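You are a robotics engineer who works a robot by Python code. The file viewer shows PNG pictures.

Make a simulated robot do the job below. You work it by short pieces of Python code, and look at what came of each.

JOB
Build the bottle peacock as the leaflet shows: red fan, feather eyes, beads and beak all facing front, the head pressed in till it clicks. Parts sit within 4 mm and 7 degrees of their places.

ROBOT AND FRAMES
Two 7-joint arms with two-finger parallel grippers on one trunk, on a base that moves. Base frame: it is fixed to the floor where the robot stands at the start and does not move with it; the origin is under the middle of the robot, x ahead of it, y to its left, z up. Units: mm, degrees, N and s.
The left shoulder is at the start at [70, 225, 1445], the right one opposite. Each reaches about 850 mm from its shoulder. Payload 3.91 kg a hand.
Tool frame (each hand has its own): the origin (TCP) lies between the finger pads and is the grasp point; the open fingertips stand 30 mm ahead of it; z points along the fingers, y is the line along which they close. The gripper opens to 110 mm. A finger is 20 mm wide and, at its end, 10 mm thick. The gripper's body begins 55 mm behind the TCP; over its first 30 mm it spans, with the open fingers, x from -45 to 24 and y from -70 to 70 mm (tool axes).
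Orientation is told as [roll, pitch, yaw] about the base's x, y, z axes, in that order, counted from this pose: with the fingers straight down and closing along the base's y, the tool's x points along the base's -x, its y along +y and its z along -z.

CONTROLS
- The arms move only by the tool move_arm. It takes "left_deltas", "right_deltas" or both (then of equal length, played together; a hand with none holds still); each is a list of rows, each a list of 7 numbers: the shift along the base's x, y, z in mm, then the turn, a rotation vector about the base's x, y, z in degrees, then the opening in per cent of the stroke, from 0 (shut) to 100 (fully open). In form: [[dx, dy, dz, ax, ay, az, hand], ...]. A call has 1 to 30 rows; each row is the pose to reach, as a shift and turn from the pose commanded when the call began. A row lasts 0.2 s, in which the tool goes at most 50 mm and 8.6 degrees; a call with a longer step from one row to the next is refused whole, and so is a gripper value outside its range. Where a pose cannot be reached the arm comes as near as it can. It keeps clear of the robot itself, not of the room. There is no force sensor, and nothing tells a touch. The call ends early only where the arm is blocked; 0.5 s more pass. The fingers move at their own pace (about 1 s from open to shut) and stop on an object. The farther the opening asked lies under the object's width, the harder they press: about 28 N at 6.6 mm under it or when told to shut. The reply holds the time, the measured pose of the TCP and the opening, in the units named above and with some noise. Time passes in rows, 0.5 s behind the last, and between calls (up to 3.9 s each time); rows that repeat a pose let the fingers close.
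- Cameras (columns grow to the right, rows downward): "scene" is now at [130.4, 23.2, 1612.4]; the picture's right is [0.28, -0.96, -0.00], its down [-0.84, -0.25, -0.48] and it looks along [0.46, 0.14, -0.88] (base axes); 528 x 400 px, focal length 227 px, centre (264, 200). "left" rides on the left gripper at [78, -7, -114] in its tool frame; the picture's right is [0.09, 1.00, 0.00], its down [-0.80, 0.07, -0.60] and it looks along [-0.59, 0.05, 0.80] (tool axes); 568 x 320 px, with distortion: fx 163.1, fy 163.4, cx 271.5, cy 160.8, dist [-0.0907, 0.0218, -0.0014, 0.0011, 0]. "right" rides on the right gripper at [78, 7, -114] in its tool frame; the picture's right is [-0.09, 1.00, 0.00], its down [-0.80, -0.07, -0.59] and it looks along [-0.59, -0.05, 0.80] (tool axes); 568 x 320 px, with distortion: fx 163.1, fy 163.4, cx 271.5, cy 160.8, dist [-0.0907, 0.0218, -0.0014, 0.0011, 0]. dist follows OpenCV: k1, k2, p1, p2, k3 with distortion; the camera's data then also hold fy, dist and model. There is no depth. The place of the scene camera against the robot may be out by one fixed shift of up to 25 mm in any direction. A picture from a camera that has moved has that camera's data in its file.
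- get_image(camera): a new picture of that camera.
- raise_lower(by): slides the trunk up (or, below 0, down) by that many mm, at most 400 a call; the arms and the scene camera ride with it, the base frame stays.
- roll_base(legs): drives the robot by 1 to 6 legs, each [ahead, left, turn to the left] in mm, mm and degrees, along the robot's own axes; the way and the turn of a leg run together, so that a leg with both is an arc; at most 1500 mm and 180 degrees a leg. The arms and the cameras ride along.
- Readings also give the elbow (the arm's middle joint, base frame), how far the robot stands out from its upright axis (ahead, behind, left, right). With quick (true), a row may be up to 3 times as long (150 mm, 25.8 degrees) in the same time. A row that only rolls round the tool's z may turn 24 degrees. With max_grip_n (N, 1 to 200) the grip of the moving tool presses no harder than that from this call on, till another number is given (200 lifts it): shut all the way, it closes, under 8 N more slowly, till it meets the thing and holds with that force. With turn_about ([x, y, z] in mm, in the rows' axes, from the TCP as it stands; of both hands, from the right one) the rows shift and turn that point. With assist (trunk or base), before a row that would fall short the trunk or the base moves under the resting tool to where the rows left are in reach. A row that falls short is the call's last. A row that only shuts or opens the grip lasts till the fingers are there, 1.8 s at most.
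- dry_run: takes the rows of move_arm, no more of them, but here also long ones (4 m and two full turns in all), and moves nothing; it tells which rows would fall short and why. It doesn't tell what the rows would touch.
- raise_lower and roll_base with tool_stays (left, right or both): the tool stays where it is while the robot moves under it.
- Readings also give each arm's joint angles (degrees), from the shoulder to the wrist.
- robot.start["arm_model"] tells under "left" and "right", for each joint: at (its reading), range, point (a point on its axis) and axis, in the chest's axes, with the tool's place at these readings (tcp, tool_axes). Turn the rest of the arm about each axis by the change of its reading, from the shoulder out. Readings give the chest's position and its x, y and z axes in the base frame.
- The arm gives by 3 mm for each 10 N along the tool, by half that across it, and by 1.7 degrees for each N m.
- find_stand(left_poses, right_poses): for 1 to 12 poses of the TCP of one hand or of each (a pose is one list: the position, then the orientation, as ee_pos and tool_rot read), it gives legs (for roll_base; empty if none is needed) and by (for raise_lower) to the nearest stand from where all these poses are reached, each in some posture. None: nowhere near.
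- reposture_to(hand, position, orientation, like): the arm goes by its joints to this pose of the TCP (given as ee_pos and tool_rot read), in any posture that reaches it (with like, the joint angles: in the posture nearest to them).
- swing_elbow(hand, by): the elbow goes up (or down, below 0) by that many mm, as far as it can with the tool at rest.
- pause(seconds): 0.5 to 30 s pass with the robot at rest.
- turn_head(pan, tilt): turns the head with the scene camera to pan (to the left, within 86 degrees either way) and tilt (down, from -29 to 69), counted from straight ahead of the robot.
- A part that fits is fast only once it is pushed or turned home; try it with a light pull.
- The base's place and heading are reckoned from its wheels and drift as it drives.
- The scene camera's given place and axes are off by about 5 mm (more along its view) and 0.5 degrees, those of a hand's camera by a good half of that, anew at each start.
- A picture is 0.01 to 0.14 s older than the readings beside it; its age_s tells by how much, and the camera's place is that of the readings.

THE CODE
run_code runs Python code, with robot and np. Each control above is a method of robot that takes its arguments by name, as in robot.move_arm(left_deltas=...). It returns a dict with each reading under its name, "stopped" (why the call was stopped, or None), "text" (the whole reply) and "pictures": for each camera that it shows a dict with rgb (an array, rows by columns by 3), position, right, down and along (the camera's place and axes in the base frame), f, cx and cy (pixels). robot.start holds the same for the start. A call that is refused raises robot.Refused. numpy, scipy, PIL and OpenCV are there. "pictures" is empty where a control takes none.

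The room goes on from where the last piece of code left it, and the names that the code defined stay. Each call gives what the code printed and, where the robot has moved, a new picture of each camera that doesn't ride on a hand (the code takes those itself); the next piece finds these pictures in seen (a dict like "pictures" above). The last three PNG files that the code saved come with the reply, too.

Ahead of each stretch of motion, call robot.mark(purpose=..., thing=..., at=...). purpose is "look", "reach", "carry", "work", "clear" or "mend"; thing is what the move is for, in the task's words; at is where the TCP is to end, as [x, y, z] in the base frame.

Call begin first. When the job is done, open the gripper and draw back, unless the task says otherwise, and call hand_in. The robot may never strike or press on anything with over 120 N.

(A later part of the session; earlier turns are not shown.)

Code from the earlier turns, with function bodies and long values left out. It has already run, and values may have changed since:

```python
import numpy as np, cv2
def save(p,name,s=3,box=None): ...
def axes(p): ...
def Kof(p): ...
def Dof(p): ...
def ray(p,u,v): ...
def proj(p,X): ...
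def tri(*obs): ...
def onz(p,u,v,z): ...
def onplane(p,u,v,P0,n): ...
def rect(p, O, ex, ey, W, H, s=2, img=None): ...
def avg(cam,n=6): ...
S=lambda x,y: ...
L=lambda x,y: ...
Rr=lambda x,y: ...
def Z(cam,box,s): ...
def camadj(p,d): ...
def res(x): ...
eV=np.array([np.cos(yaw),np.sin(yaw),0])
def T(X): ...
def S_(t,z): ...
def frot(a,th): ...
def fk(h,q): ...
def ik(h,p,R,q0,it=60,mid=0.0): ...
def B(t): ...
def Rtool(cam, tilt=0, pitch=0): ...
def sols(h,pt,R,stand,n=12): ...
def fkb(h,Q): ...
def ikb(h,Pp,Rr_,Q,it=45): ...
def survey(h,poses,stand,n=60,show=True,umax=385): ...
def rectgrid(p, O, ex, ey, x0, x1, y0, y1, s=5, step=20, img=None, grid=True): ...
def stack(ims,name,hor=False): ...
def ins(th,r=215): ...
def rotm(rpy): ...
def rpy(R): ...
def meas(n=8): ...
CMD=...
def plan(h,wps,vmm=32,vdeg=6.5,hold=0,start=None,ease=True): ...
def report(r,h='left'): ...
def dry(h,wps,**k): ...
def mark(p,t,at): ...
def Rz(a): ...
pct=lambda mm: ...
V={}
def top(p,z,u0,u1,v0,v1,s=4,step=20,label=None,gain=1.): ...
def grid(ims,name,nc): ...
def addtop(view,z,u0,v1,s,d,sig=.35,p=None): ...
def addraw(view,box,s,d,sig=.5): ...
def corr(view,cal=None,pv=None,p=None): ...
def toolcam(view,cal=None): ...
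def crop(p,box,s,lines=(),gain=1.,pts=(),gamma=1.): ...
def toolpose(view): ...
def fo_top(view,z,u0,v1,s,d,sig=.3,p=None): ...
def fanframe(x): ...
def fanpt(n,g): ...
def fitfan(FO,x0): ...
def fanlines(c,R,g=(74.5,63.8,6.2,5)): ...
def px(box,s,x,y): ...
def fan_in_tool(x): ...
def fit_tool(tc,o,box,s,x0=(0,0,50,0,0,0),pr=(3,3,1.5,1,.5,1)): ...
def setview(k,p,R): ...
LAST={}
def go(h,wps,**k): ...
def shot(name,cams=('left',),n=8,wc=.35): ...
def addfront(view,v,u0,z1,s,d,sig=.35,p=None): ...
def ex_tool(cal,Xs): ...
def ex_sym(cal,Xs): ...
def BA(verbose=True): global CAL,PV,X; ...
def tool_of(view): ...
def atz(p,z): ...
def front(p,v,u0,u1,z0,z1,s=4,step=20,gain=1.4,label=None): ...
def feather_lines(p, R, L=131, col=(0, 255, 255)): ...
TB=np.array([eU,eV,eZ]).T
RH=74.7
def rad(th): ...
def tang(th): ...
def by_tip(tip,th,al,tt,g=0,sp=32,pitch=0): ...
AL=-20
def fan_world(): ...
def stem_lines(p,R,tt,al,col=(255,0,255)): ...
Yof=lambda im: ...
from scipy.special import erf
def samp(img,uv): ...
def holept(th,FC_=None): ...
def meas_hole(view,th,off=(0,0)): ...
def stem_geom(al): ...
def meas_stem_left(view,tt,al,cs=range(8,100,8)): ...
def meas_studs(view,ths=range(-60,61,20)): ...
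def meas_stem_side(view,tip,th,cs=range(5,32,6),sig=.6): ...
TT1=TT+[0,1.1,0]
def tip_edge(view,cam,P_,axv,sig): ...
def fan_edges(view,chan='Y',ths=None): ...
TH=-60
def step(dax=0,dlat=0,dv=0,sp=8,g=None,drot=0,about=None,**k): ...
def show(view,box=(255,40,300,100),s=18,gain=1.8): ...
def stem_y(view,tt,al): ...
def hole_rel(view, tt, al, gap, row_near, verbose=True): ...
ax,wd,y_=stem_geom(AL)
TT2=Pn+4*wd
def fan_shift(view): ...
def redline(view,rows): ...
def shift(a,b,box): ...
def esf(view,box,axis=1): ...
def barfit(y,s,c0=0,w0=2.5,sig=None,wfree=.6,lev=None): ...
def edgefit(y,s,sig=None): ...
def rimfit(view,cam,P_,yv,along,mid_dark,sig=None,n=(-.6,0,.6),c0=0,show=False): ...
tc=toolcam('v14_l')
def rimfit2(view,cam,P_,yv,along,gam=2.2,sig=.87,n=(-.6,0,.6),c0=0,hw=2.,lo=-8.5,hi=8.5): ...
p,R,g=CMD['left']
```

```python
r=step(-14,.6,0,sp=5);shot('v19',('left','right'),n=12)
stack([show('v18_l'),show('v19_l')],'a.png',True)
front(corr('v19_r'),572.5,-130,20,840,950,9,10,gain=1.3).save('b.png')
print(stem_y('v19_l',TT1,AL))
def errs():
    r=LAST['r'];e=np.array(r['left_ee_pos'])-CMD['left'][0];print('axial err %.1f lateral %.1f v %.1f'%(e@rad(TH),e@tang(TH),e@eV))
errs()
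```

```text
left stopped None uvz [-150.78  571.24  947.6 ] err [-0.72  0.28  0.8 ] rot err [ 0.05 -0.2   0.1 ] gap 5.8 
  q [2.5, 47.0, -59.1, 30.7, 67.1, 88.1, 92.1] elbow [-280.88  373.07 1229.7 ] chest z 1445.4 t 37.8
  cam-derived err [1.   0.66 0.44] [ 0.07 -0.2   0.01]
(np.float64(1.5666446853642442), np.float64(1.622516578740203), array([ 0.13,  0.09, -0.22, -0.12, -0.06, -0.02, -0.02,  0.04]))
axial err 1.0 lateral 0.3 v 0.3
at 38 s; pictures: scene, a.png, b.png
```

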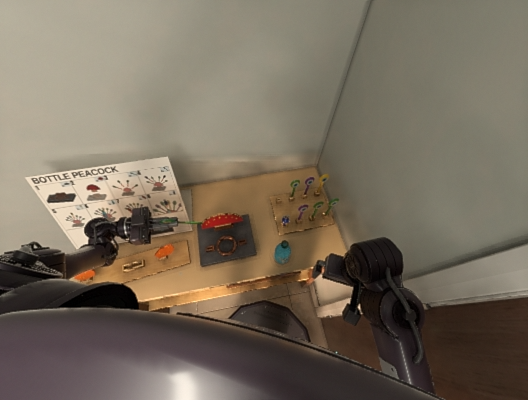

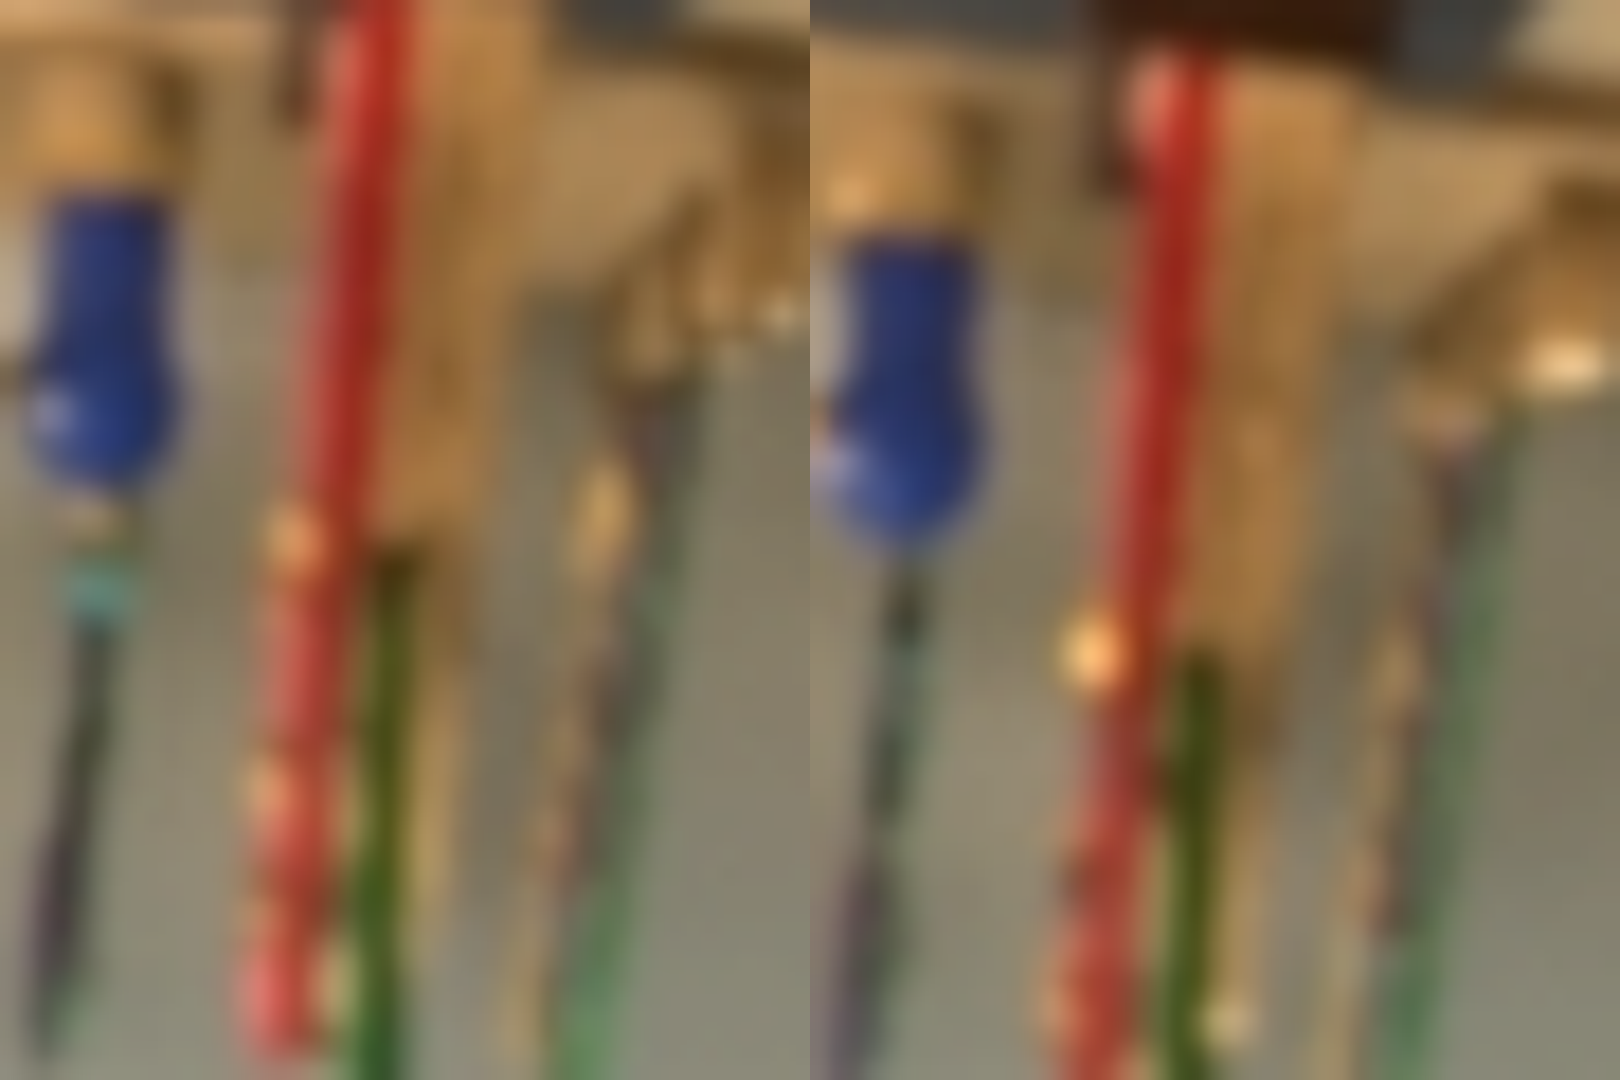

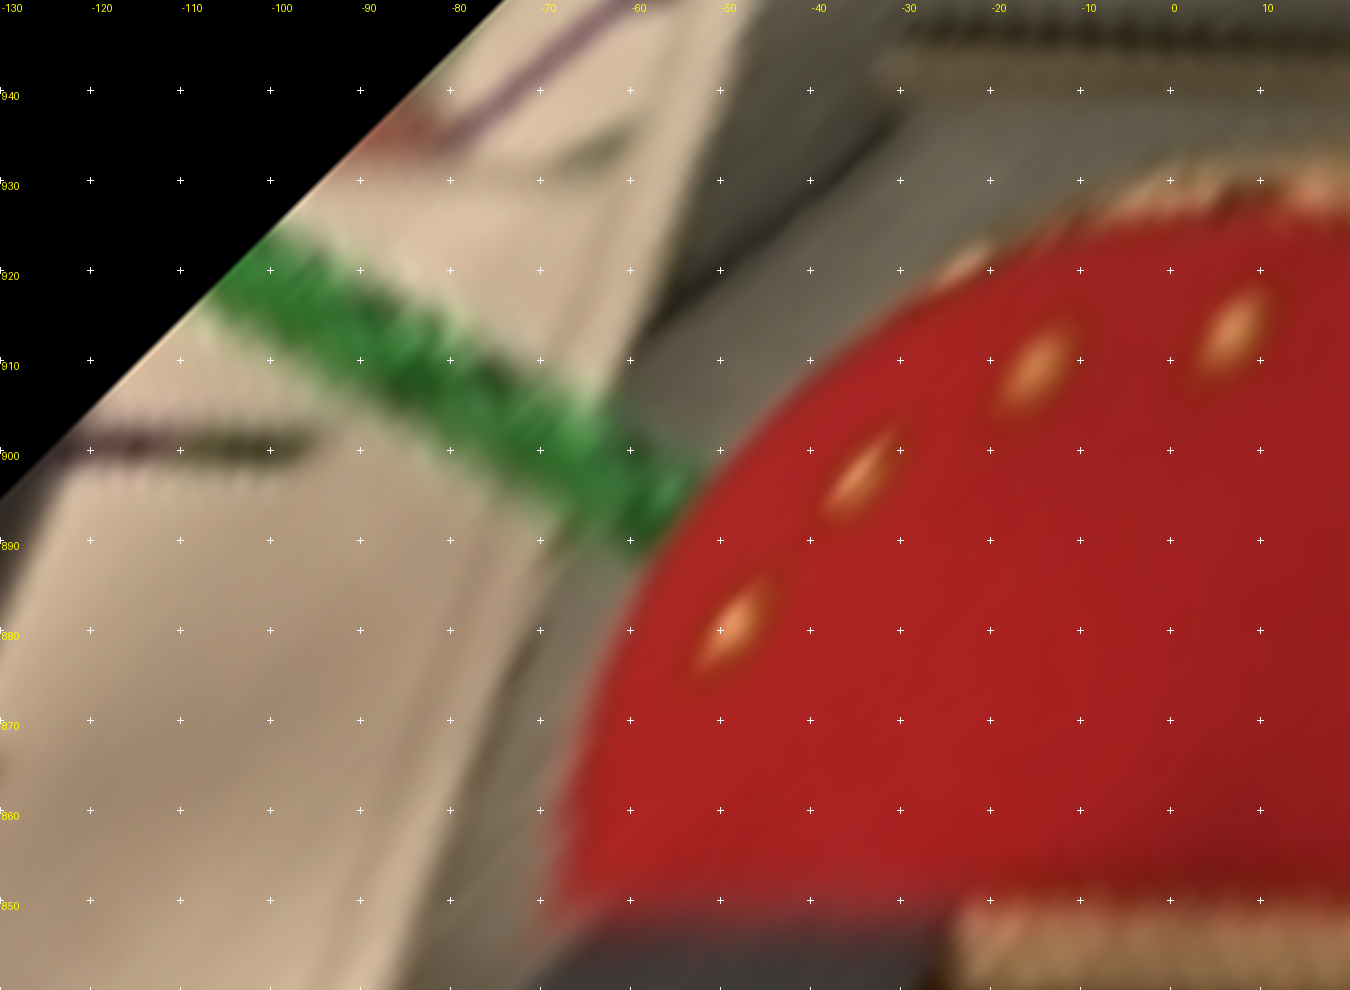

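```python
def axerr():
    r=LAST['r'];pc,Rc=toolpose(robot.get_image(camera='left')['pictures']['left']);e=.7*np.array(r['left_ee_pos'])+.3*pc-CMD['left'][0];print('  axial err %.1f lateral %.1f v %.1f'%(e@rad(TH),e@tang(TH),e@eV));return e@rad(TH)
depth=18.5
for d in(9,5,5):
    r=step(-d,0,0,sp=4);depth+=d;e=axerr();print('depth cmd',depth)
    if e>2: break
shot('v20',('left','right','scene'),n=12,wc=0)
stack([show('v19_l'),show('v20_l')],'a.png',True)
```

```text
left stopped None uvz [-141.83  570.75  942.  ] err [ 0.44 -0.21 -0.3 ] rot err [ 0.05 -0.3  -0.  ] gap 5.8 
  q [3.4, 46.1, -60.5, 30.0, 67.3, 87.2, 91.8] elbow [-272.8   371.55 1226.7 ] chest z 1445.4 t 39.0
  axial err -0.5 lateral 0.1 v -0.3
depth cmd 27.5
left stopped None uvz [-140.18  570.33  940.  ] err [-2.24 -0.63  0.2 ] rot err [ 0.22 -0.4   0.18] gap 5.8 
  q [3.8, 45.6, -60.9, 29.6, 66.9, 87.1, 91.4] elbow [-271.44  373.27 1224.2 ] chest z 1446.6 t 39.6
  axial err 2.0 lateral -0.4 v -0.3
depth cmd 32.5
left stopped None uvz [-140.21  570.65  939.6 ] err [-6.6  -0.31  2.3 ] rot err [ 0.1  -0.3   0.09] gap 5.8 
  q [4.2, 45.6, -61.6, 29.5, 67.0, 86.7, 91.6] elbow [-270.33  373.2  1226.  ] chest z 1447.0 t 40.4
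  axial err 6.8 lateral -0.8 v 0.0
depth cmd 37.5
  cam-derived err [-5.53  0.73  3.7 ] [ 0.17 -0.27  0.25]
at 40 s; pictures: scene, a.png
```

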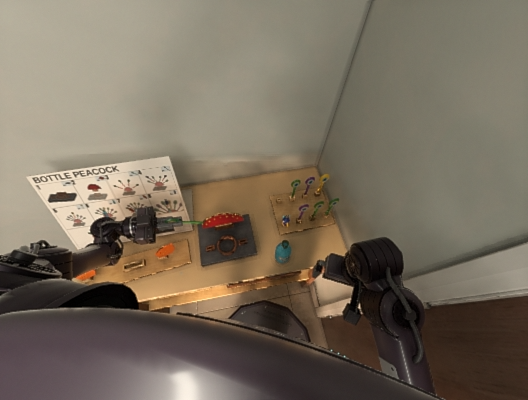

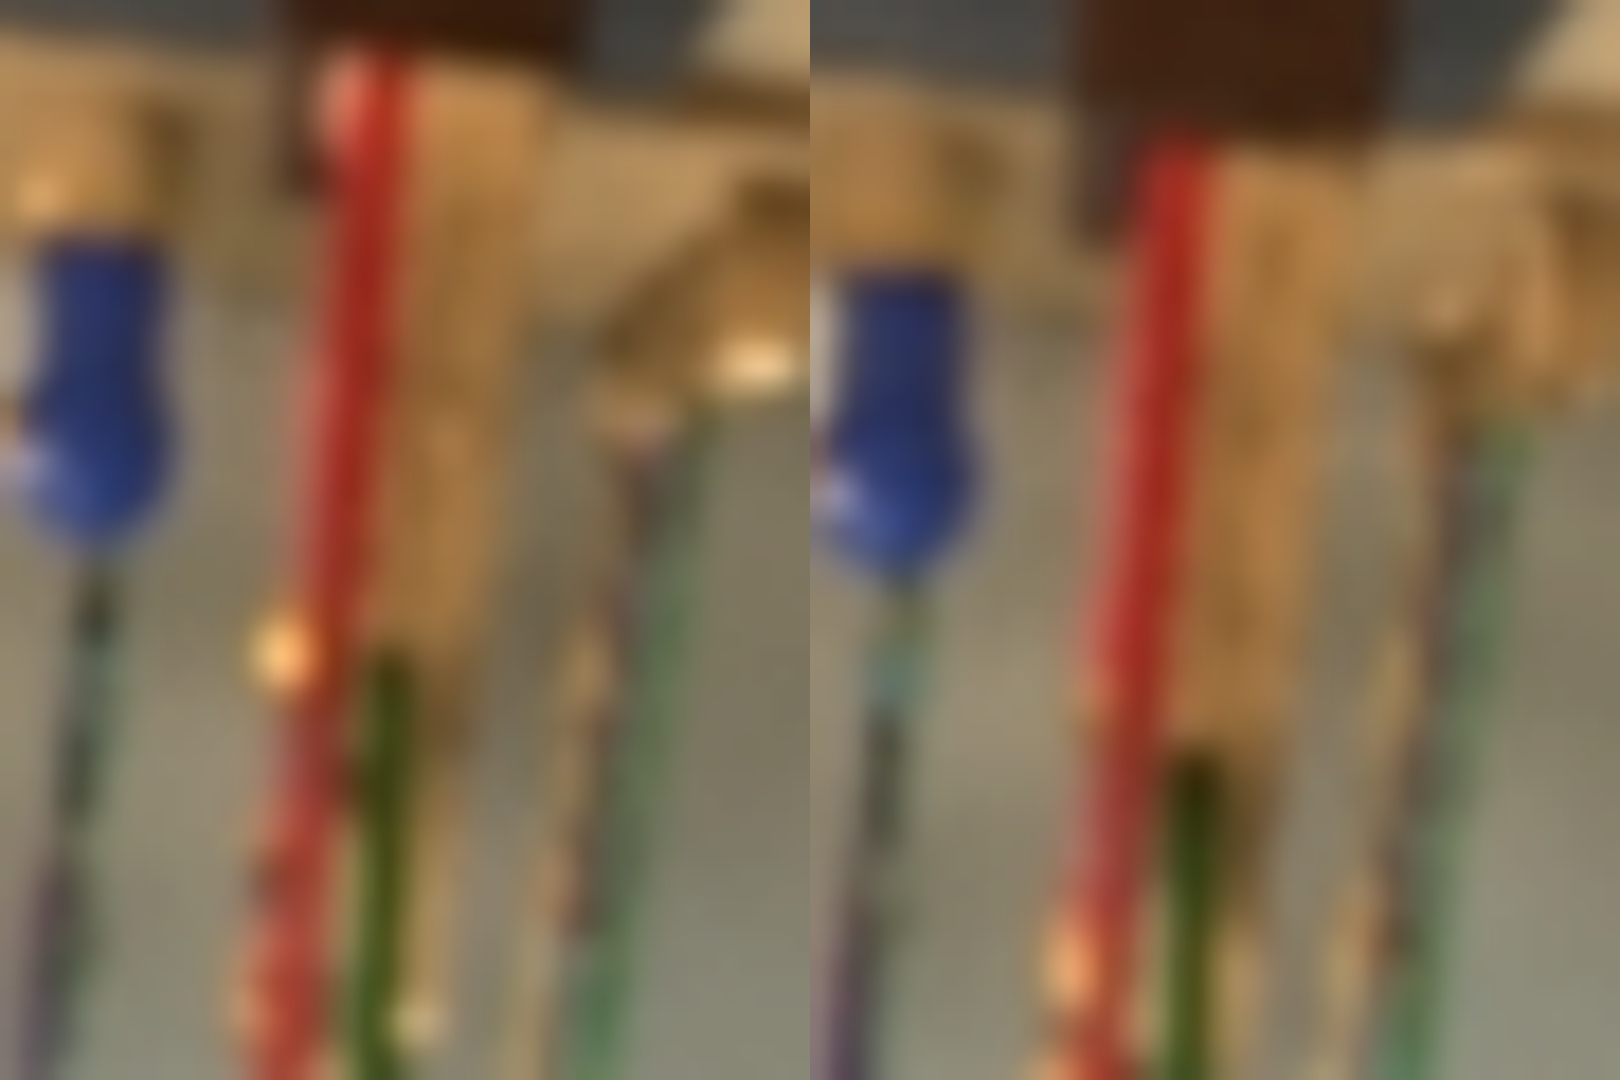

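```python
def release(back,gap=30):
    p,R,g=CMD['left'];p=p+back*rad(TH)
    rows,e=plan('left',[(p,R,g,10)],ease=False);rows.append(rows[-1][:6]+[pct(gap)]);e[2]=pct(gap)
    r=robot.move_arm(left_deltas=rows);CMD['left']=e;LAST['r']=r;report(r)
mark('clear','green feather',CMD['left'][0]+B([-30,0,70]))
release(6.5)
p,R,g=CMD['left'];G=pct(30)
AL=-25;pg=B([297,635.3,938]);Rg=Rtool('L',AL)
w=[(p+B([-22,0,50]),Rtool('L',-76),G,22),(B([-110,572,1050]),Rtool('L',-60),G),(B([40,585,1060]),Rtool('L',-40),G),(B([220,630,1030]),Rg,G),(pg+B([-22,0,62]),Rg,G)]
w2=[(pg,Rg,pct(26),20)]
dry('left',w+w2)
r=go('left',w[:1]);shot('v21',('left','right','scene'))
save(V['v21_l'],'a.png',6,(190,0,360,200));front(corr('v21_s'),572,-220,120,830,1020,4,10).save('b.png');front(corr('v21_r'),572,-130,100,820,960,6,10).save('c.png')
```

```text
left stopped None uvz [-138.53  571.57  941.1 ] err [0.71 0.61 0.55] rot err [-0.03 -0.3   0.  ] gap 30.4 
  q [3.9, 45.8, -61.2, 29.8, 66.9, 86.9, 91.5] elbow [-275.88  375.73 1226.  ] chest z 1447.4 t 41.5
22 rows: every row is in reach
left stopped None uvz [-162.23  570.82  990.4 ] err [-0.99 -0.14 -0.15] rot err [ 0.24 -0.1   0.27] gap 30.4 
  q [10.9, 66.2, -88.6, 52.3, 73.0, 64.9, 91.4] elbow [-328.64  407.03 1307.9 ] chest z 1447.2 t 42.7
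  cam-derived err [-0.49 -0.64  1.06] [ 0.27 -0.05  0.23]
at 43 s; pictures: scene, a.png, b.png, c.png
```

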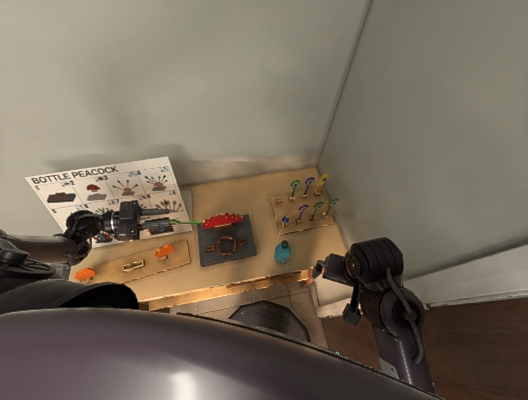

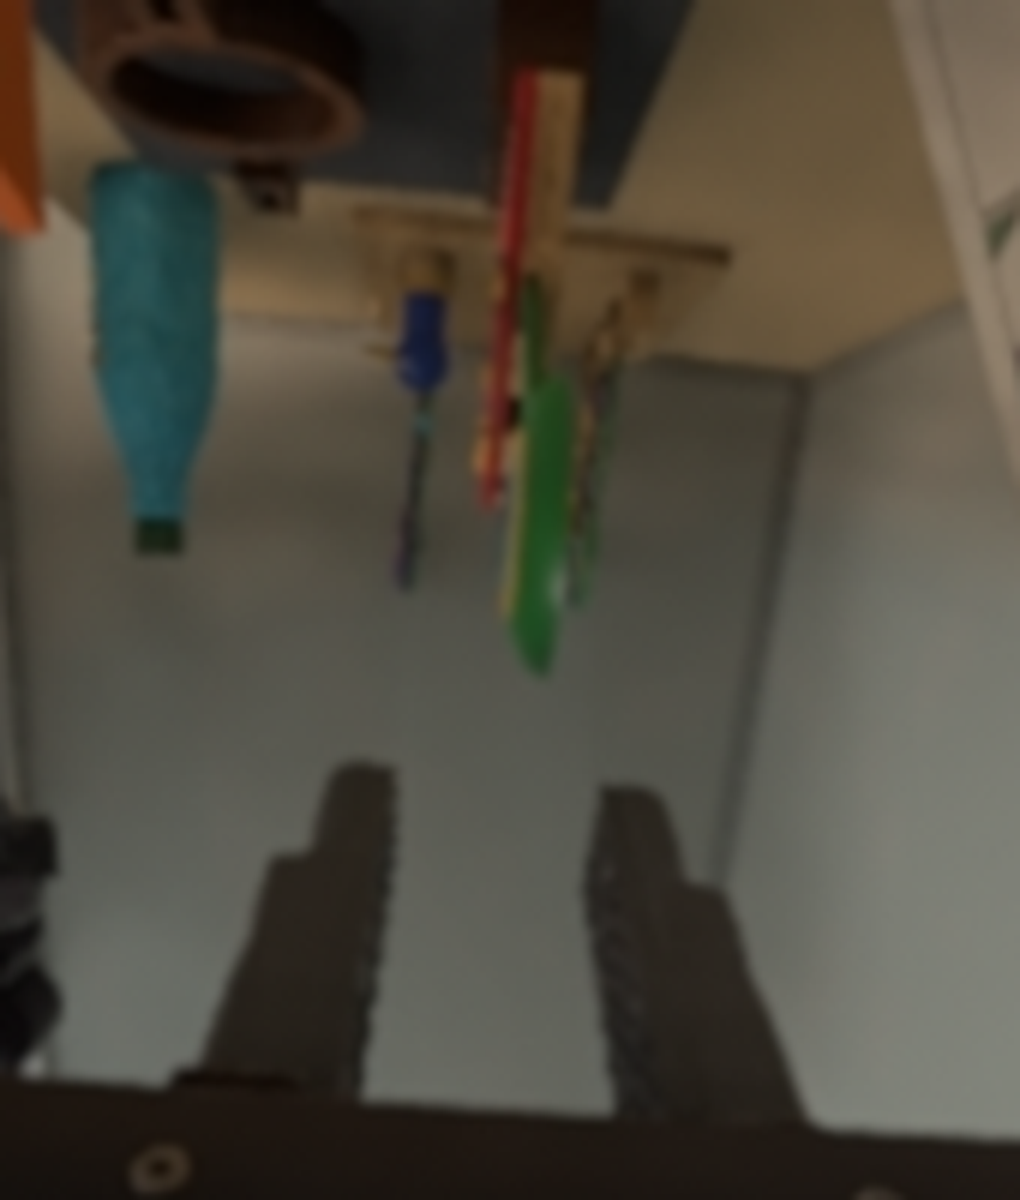

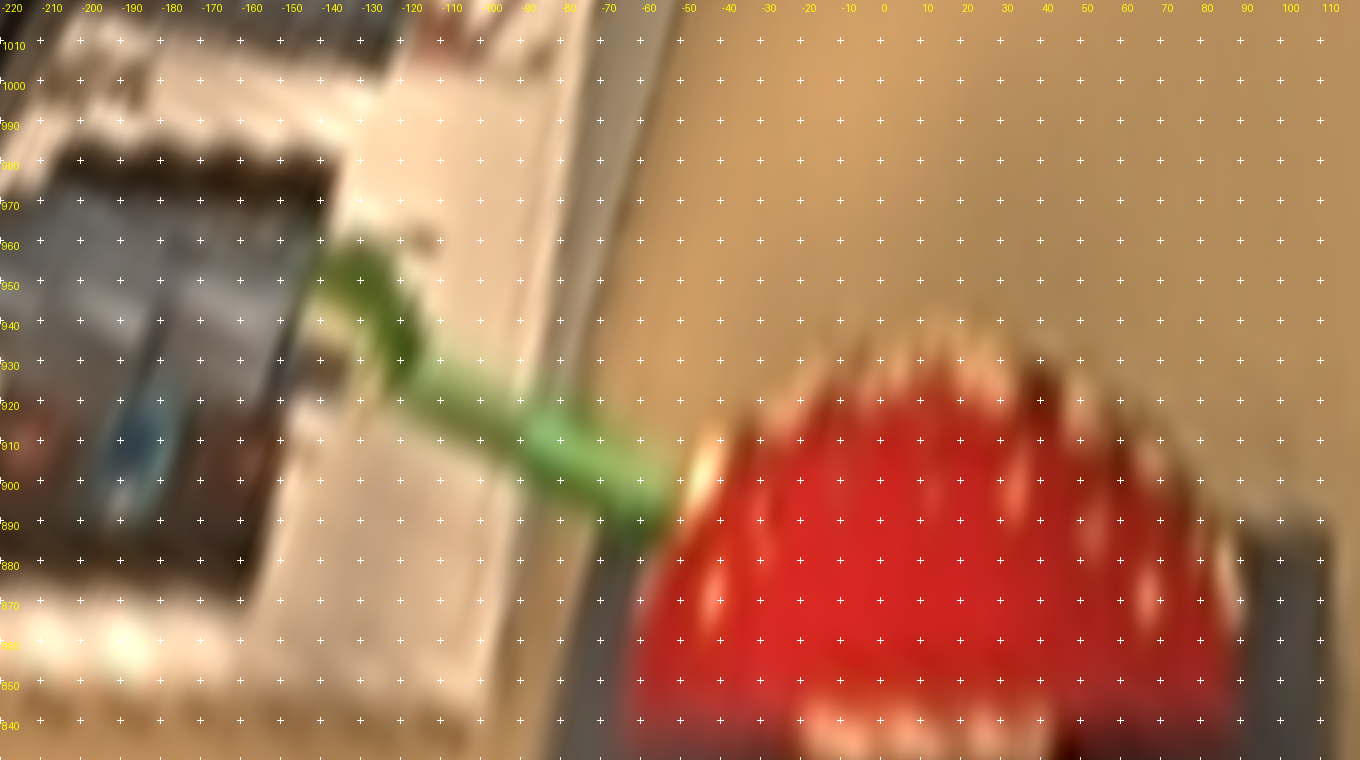

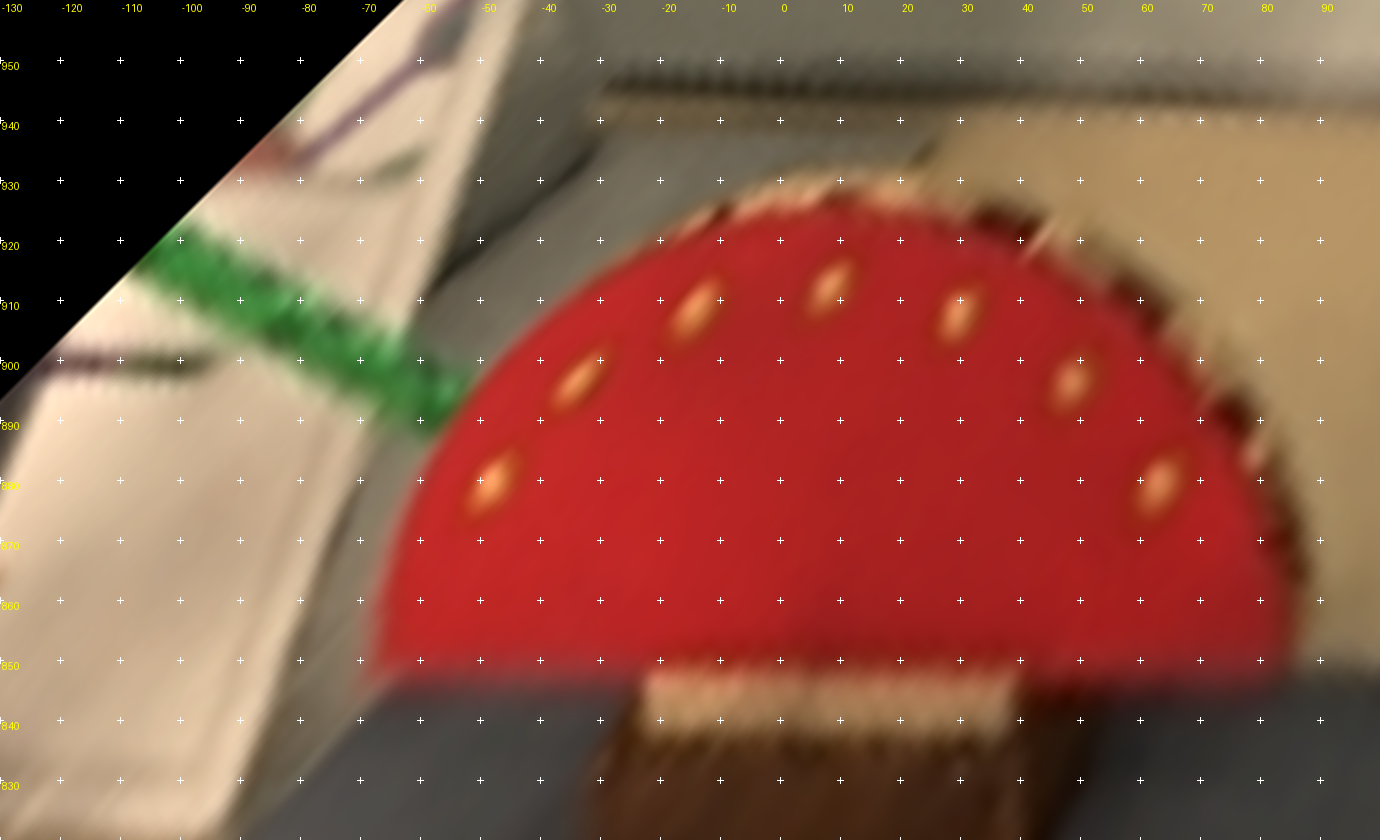

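```python
mark('reach','green feather',pg)
r=go('left',w[1:]+w2);shot('v22',('left','scene'))
def pickview(view,pg):
    stack([crop(corr(view),(235,10,315,200),5,[],1.8),crop(corr(view),(235,10,315,200),5,feather_lines(pg,TB),1.8),top(corr(view),807.7,T(pg)[0]-40,T(pg)[0]+50,T(pg)[1]-35,T(pg)[1]+40,8,10,gain=1.8)],'a.png',True)
pickview('v22_l',B([298.5,635.5,939.5]))
```

```text
left stopped None uvz [298.35 634.84 937.3 ] err [ 1.35 -0.46 -0.7 ] rot err [-0.18 -0.1   0.02] gap 25.8 
  q [61.5, 16.9, -92.6, 50.1, -42.1, -0.3, 57.0] elbow [ -42.73  508.01 1305.  ] chest z 1447.2 t 47.9
  cam-derived err [ 1.29  1.32 -0.13] [ 0.01 -0.09  0.13]
at 48 s; pictures: scene, a.png
```

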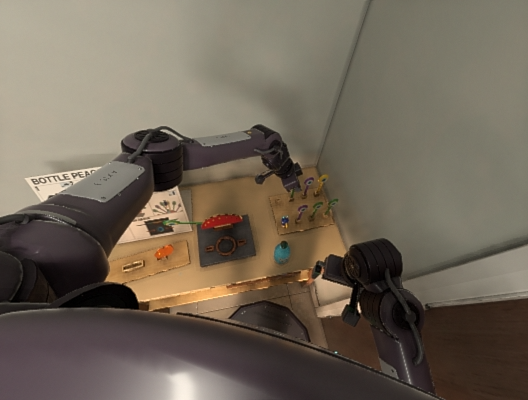

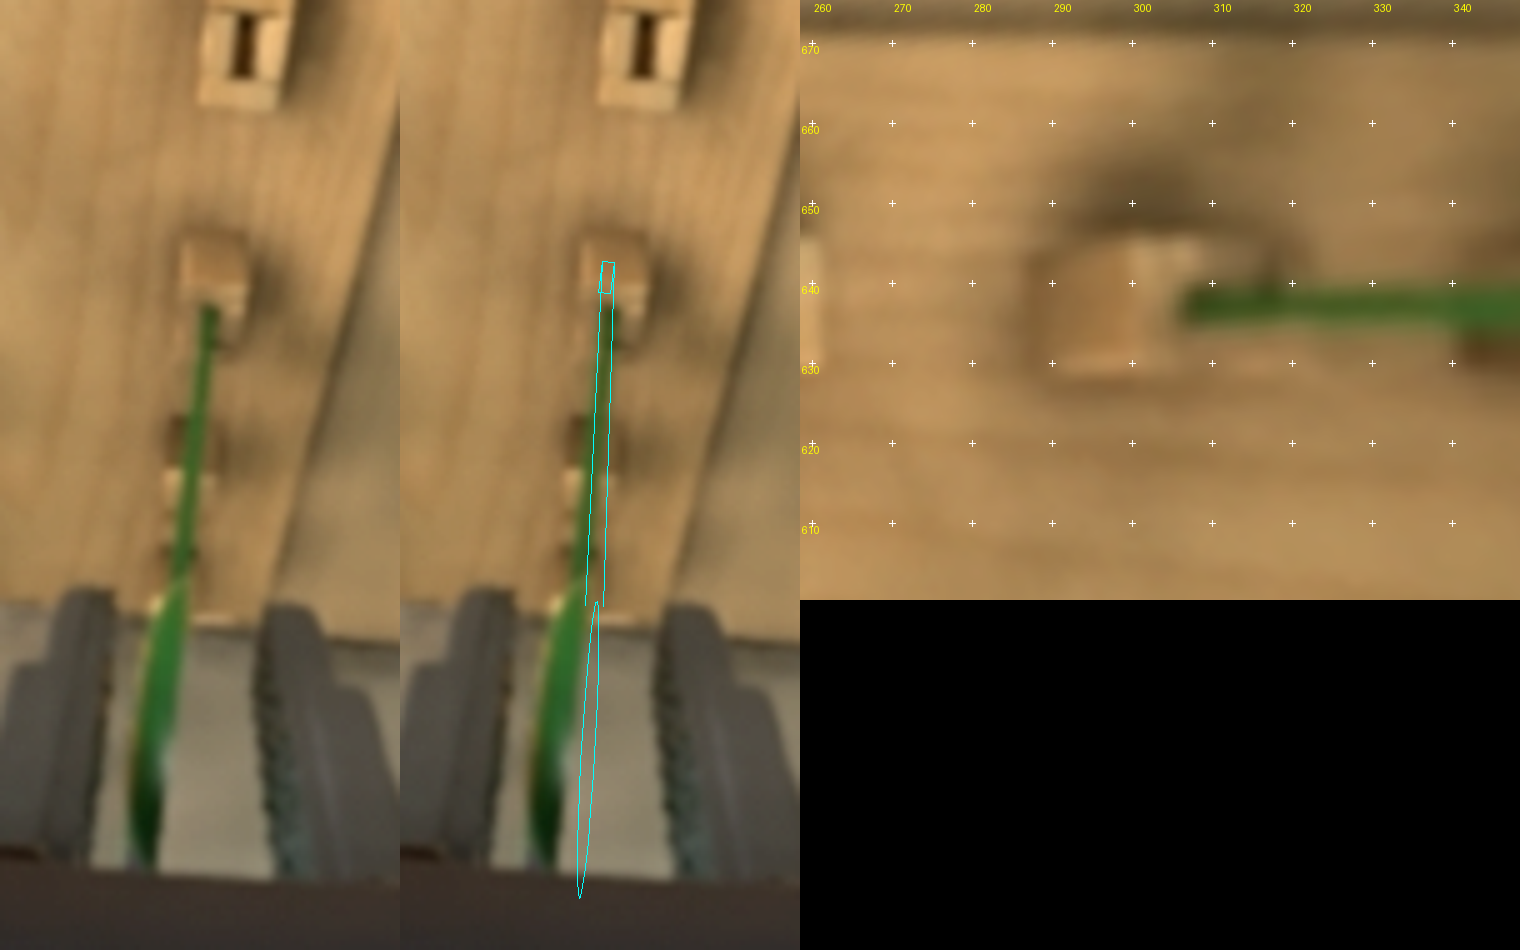

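```python
r=go('left',[(pg,Rg,0)]);shot('v23')
p,R=V['v23_l']['tool'];TT=Rg.T@(B([299,0,808.7])-p);TT[1]=1.6;print(TT)
FC=np.array([12.2,572.0,854.0]);TH=-20
w0=[(pg+[0,0,34],Rg,0,12)]
w=[by_tip(B([230,620,905]),-3,AL,TT),by_tip(B([80,580,968]),-12,AL,TT),by_tip(B([0,572,964]),-19,AL,TT),by_tip(B(FC)+(RH+24)*rad(TH),TH,AL,TT,sp=15)]
for x in w: print(T(x[0]))
mark('carry','green feather',by_tip(B(FC)+45*rad(TH),TH,AL,TT)[0])
d=dry('left',w0+w+[by_tip(B(FC)+40*rad(TH),TH,AL,TT)])
if d['text'].startswith('every') and r['left_finger_gap']>4:
    r=go('left',w0+w);shot('v24',('left','right'),n=12)
    p,R=V['v24_l']['tool'];L_=fan_world()+stem_lines(p,R,TT,AL)
    stack([crop(corr('v24_l'),(250,20,305,130),10,[],1.8),crop(corr('v24_l'),(250,20,305,130),10,L_,1.8)],'a.png',True)
    front(corr('v24_r'),572,-80,70,880,1010,8,10,gain=1.3).save('b.png')
```

```text
left stopped None uvz [297.98 634.63 937.4 ] err [ 0.98 -0.67 -0.6 ] rot err [-0.18 -0.1   0.02] gap 5.8 
  q [61.5, 17.0, -92.6, 50.1, -42.2, -0.3, 57.0] elbow [ -42.73  508.01 1305.  ] chest z 1447.2 t 48.6
  cam-derived err [ 0.9   1.14 -0.02] [-0.05 -0.05  0.13]
[ 53.27   1.6  117.49]
[ 221.88  618.4  1033.75]
[  51.84  578.4  1093.89]
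[ -43.3   570.4  1085.52]
[ -66.97  570.4  1067.5 ]
20 rows: every row is in reach
left stopped None uvz [ -66.57  570.71 1067.5 ] err [0.4  0.31 0.  ] rot err [-0.14 -0.1  -0.04] gap 5.8 
  q [50.7, 97.1, -92.7, 111.0, -19.3, 25.0, 43.6] elbow [-379.4   388.43 1457.3 ] chest z 1444.9 t 53.3
  cam-derived err [1.38 0.96 2.04] [-0.12 -0.07  0.12]
at 53 s; pictures: scene, a.png, b.png
```

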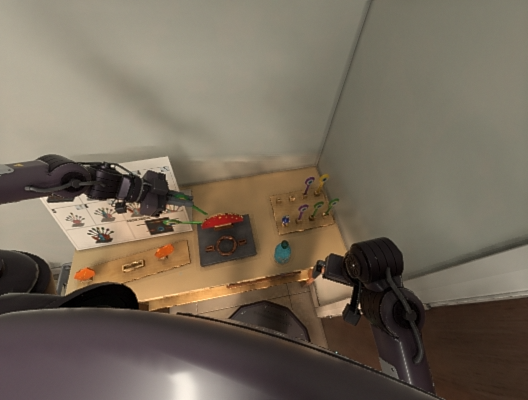

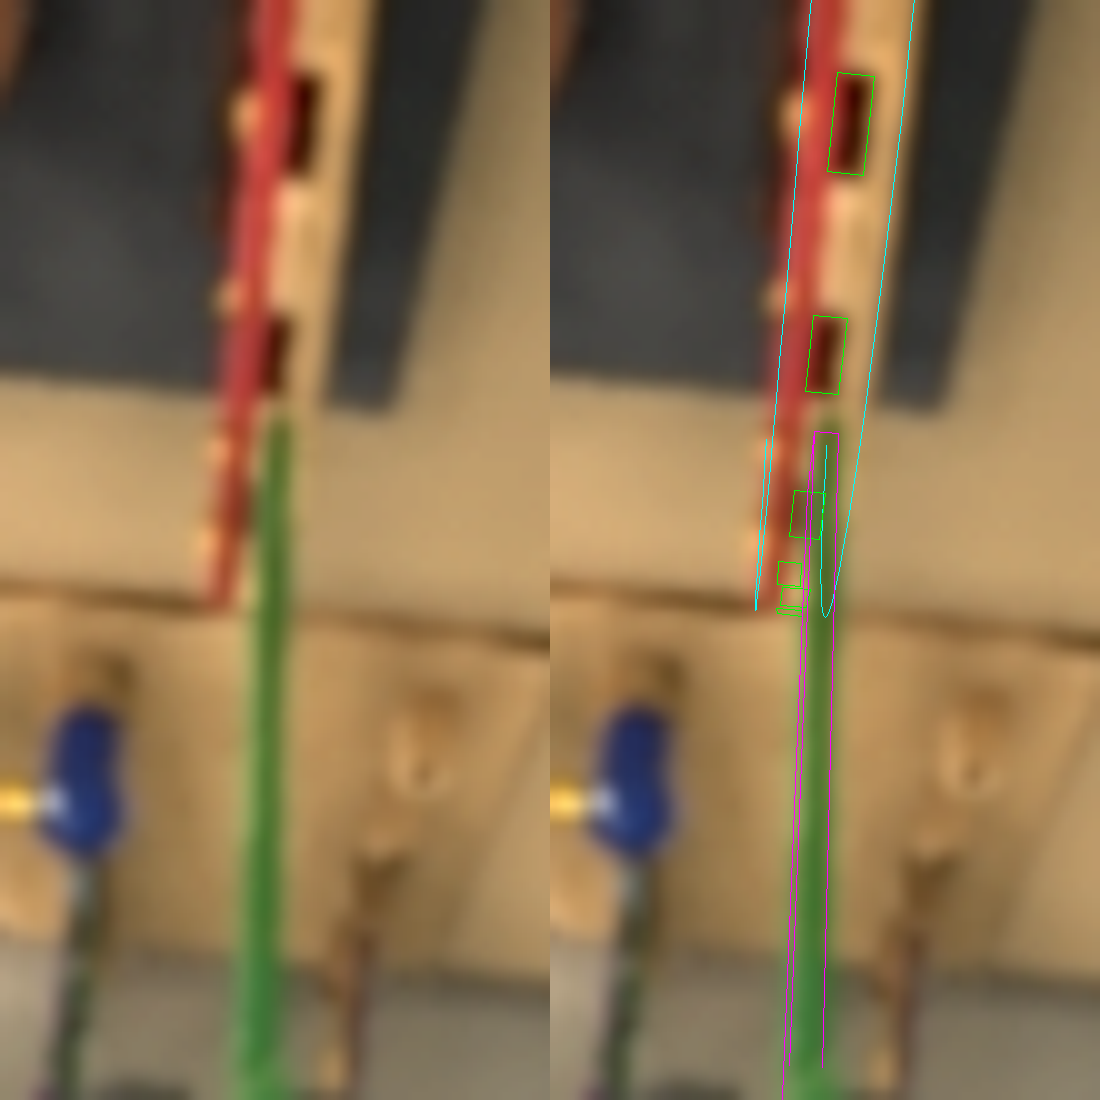

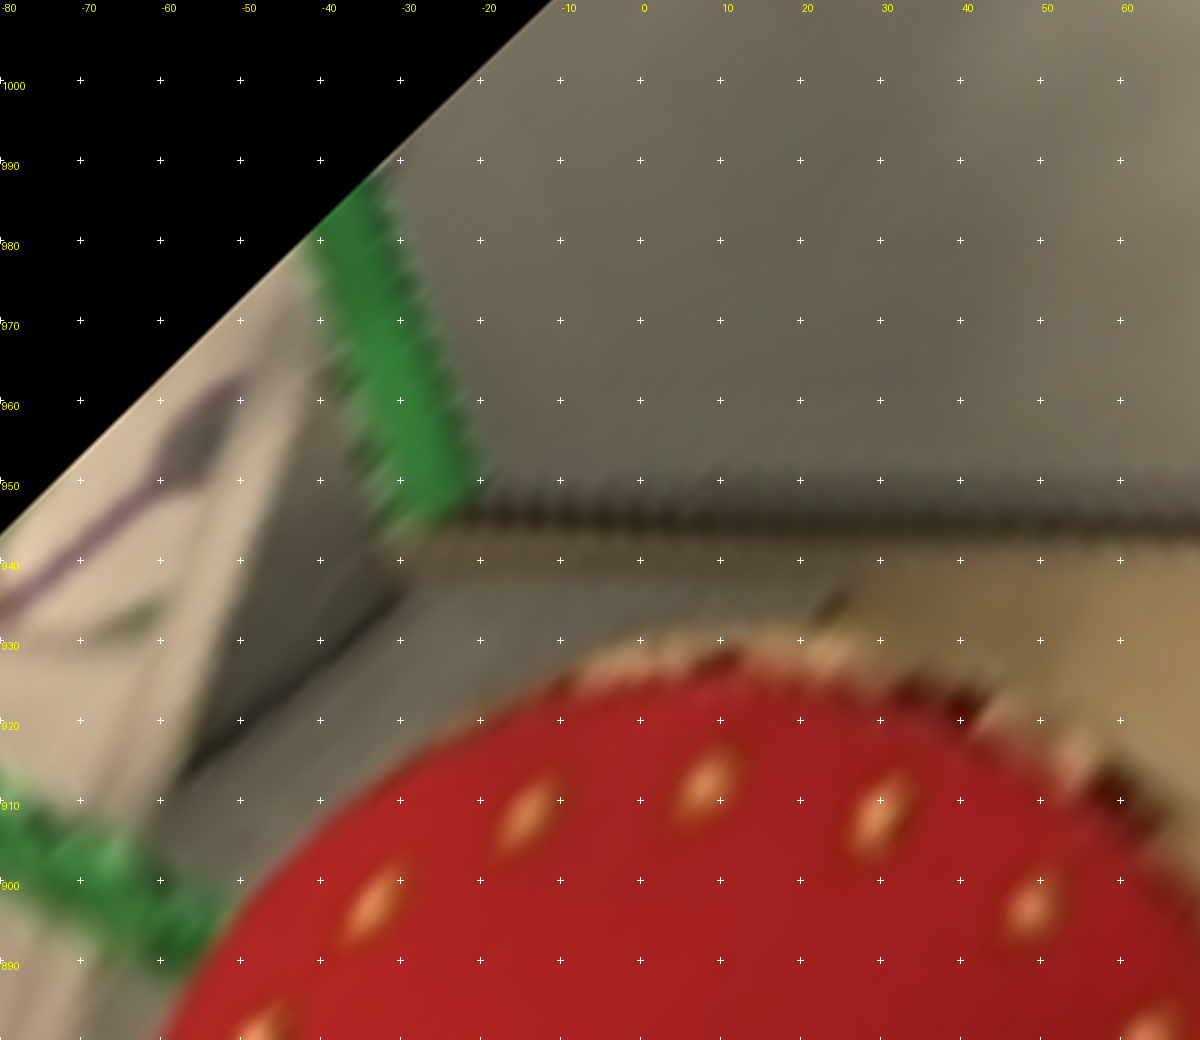

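```python
def find_tip(view,tt,al):
    tc=toolcam(view);ax,wd,y_=stem_geom(al);m=meas_stem_left(view,tt,al,range(24,100,8));k=np.polyfit(m[:,0],m[:,-1],1);t=tt.copy();t[1]+=np.median(m[:,-1])
    print('stem y',t[1],'slope',k,m[:,-1])
    Y=Yof(V[view]['rgb'].astype(float));c=proj(tc,t-4*wd);a=proj(tc,t-4*wd+ax)-c;a/=np.linalg.norm(a);b=np.array([1.,0])
    s=np.arange(-5,5.01,.5);y=np.mean([samp(Y,c+s[:,None]*a+k_*b) for k_ in(-.3,0,.3)],0);print('tip profile',y.round())
    g=np.gradient(y);c=c+a*s[g.argmin()];s=np.arange(-2,3.01,.25)
    for it in range(2):
        y=np.mean([samp(Y,c+s[:,None]*a+k_*b) for k_ in(-.3,0,.3)],0);x=edgefit(y,s);c=c+x[0]*a
    t2=onplane(tc,*c,t,ax)+4*wd;t2[1]=t[1];print('tip px',c,'levels',x[1:],'tt',t2,'lat change',(t2-tt)@wd);return t2
def align(view,t2,al,gap,lat0=0,rims=(-7,-10,-13),extra=(-20,),v0=0):
    tc=toolcam(view);ax,wd,y_=stem_geom(al);H=t2-gap*ax+lat0*wd
    Y=Yof(V[view]['rgb'].astype(float));c=proj(tc,H-5.5*wd+v0*y_);a=proj(tc,H+v0*y_)-c;a/=np.linalg.norm(a)
    s=np.arange(-2.5,2.51,.25)
    for it in range(3):
        y=np.mean([samp(Y,c+k*np.array([1.,0])+s[:,None]*a) for k in(-.2,.2,.6)],0);e=edgefit(y,s);c=c+np.clip(e[0],-1.5,1.5)*a
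    lat=(onplane(tc,*c,H,ax)+5.5*wd-t2)@wd;print('near edge',c,e[1:],'lat',lat)
    H=t2-gap*ax+lat*wd;vis=min(11,(gap*.5+1.5));hv=rimfit2(view,tc,H+(-5.5+vis/2)*wd,y_,wd,n=np.linspace(-1,1,3)*max(vis/2*.75-1.5,.3),c0=v0);print(' hole v',hv)
    out=[]
    for dth in tuple(rims)+tuple(extra):
        t=np.radians(dth);Hc=H-75*ax+75*(np.cos(t)*ax+np.sin(t)*wd);x=rimfit2(view,tc,Hc,y_,wd,n=(-1.5,-.5,.5,1.5),c0=v0);out.append(x[0]);print('  rim',dth,x)
    return lat,hv[0],np.array(out)
TT2=find_tip('v24_l',TT,AL);res=align('v24_l',TT2,AL,23.5,2)
```

```text
stem y 1.9171141339616948 slope [0.   0.13] [0.5  0.37 0.14 0.18 0.28 0.3  0.26 0.33 0.72 0.7 ]
tip profile [44. 48. 55. 63. 70. 73. 72. 68. 63. 58. 55. 54. 54. 54. 54. 53. 53. 53. 54. 55. 55.]
tip px [277.49  61.82] levels [73.16 53.18] tt [ 54.43   1.92 116.95] lat change -1.2736872157402979
near edge [277.97  50.95] [101.02  34.03] lat 0.40292324192561885
 hole v [-0.4   1.58 44.34 55.65 15.13 90.77 36.61]
  rim -7 [ -0.2    3.86  55.05  62.9  101.84  90.56  28.74]
  rim -10 [-0.3   2.57 39.8  62.59 99.66 89.61 27.01]
  rim -13 [ -0.25   2.66  35.47  62.66 106.05  94.01  24.61]
  rim -20 [ -0.1    5.49  68.83  65.46 -14.43  88.81  19.89]
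at 53 s; pictures: none, as the robot has not moved
```

```python
r=step(-17.5,1.3,-.1,sp=9);shot('v25',('left','right'),n=12)
stack([show('v24_l',(255,35,300,95)),show('v25_l',(255,35,300,95))],'a.png',True)
def centreline(view,t2,al,rows):
    tc=toolcam(view);ax,wd,y_=stem_geom(al);c=proj(tc,t2-4*wd);a=proj(tc,t2-4*wd+ax)-c;a/=a[1]
    Y=Yof(V[view]['rgb'].astype(float));s=np.array(rows,float);return s,np.mean([samp(Y,c+(s[:,None]-c[1])*a+[k,0]) for k in(-.3,0,.3)],0)
for v,t_,al,rows in(('v24_l',TT2,AL,range(46,70)),('v25_l',TT2,AL,range(50,70)),('v17_l',np.array([44.42,1.6,124.22]),-20,range(60,78)),('v14_l',np.array([44.42,1.6,124.22]),-20,range(60,78))):
    s,y=centreline(v,t_,al,rows);print(v,s.astype(int),'\n     ',y.round().astype(int))
TT2[1]=1.75;res=align('v25_l',TT2,AL,6,0)
```

```text
left stopped None uvz [ -58.69  570.07 1052.4 ] err [ 1.07 -0.23  0.9 ] rot err [-0.14 -0.1  -0.04] gap 5.8 
  q [49.6, 94.4, -93.7, 109.4, -17.2, 23.8, 43.4] elbow [-371.41  397.66 1446.7 ] chest z 1444.9 t 54.2
  cam-derived err [0.86 0.06 1.15] [-0.07 -0.03  0.05]
v24_l [46 47 48 49 50 51 52 53 54 55 56 57 58 59 60 61 62 63 64 65 66 67 68 69] 
      [101 102 102  99  87  63  40  32  34  40  45  46  47  58  71  71  61  55  54  54  54  55  56  57]
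v25_l [50 51 52 53 54 55 56 57 58 59 60 61 62 63 64 65 66 67 68 69] 
      [90 87 87 90 94 93 81 56 32 21 25 33 40 44 46 47 50 51 51 52]
v17_l [60 61 62 63 64 65 66 67 68 69 70 71 72 73 74 75 76 77] 
      [58 58 59 63 67 70 68 54 37 30 33 38 41 43 44 46 47 48]
v14_l [60 61 62 63 64 65 66 67 68 69 70 71 72 73 74 75 76 77] 
      [69 70 70 67 60 45 35 32 32 35 41 45 46 47 48 48 47 46]
near edge [277.77  56.96] [97.11 21.4 ] lat -1.193665302426175
 hole v [ 0.25  4.54 48.   61.22  4.63 76.22 37.81]
  rim -7 [ 0.4   4.19 45.06 60.38 94.74 85.86 28.43]
  rim -10 [ 0.5   2.63 34.96 57.34 97.37 88.79 26.41]
  rim -13 [  0.4    3.01  33.7   58.32 103.51  93.46  25.6 ]
  rim -20 [  0.45   9.17  56.05  61.88 -13.43  91.46  20.63]
at 54 s; pictures: scene, a.png
```

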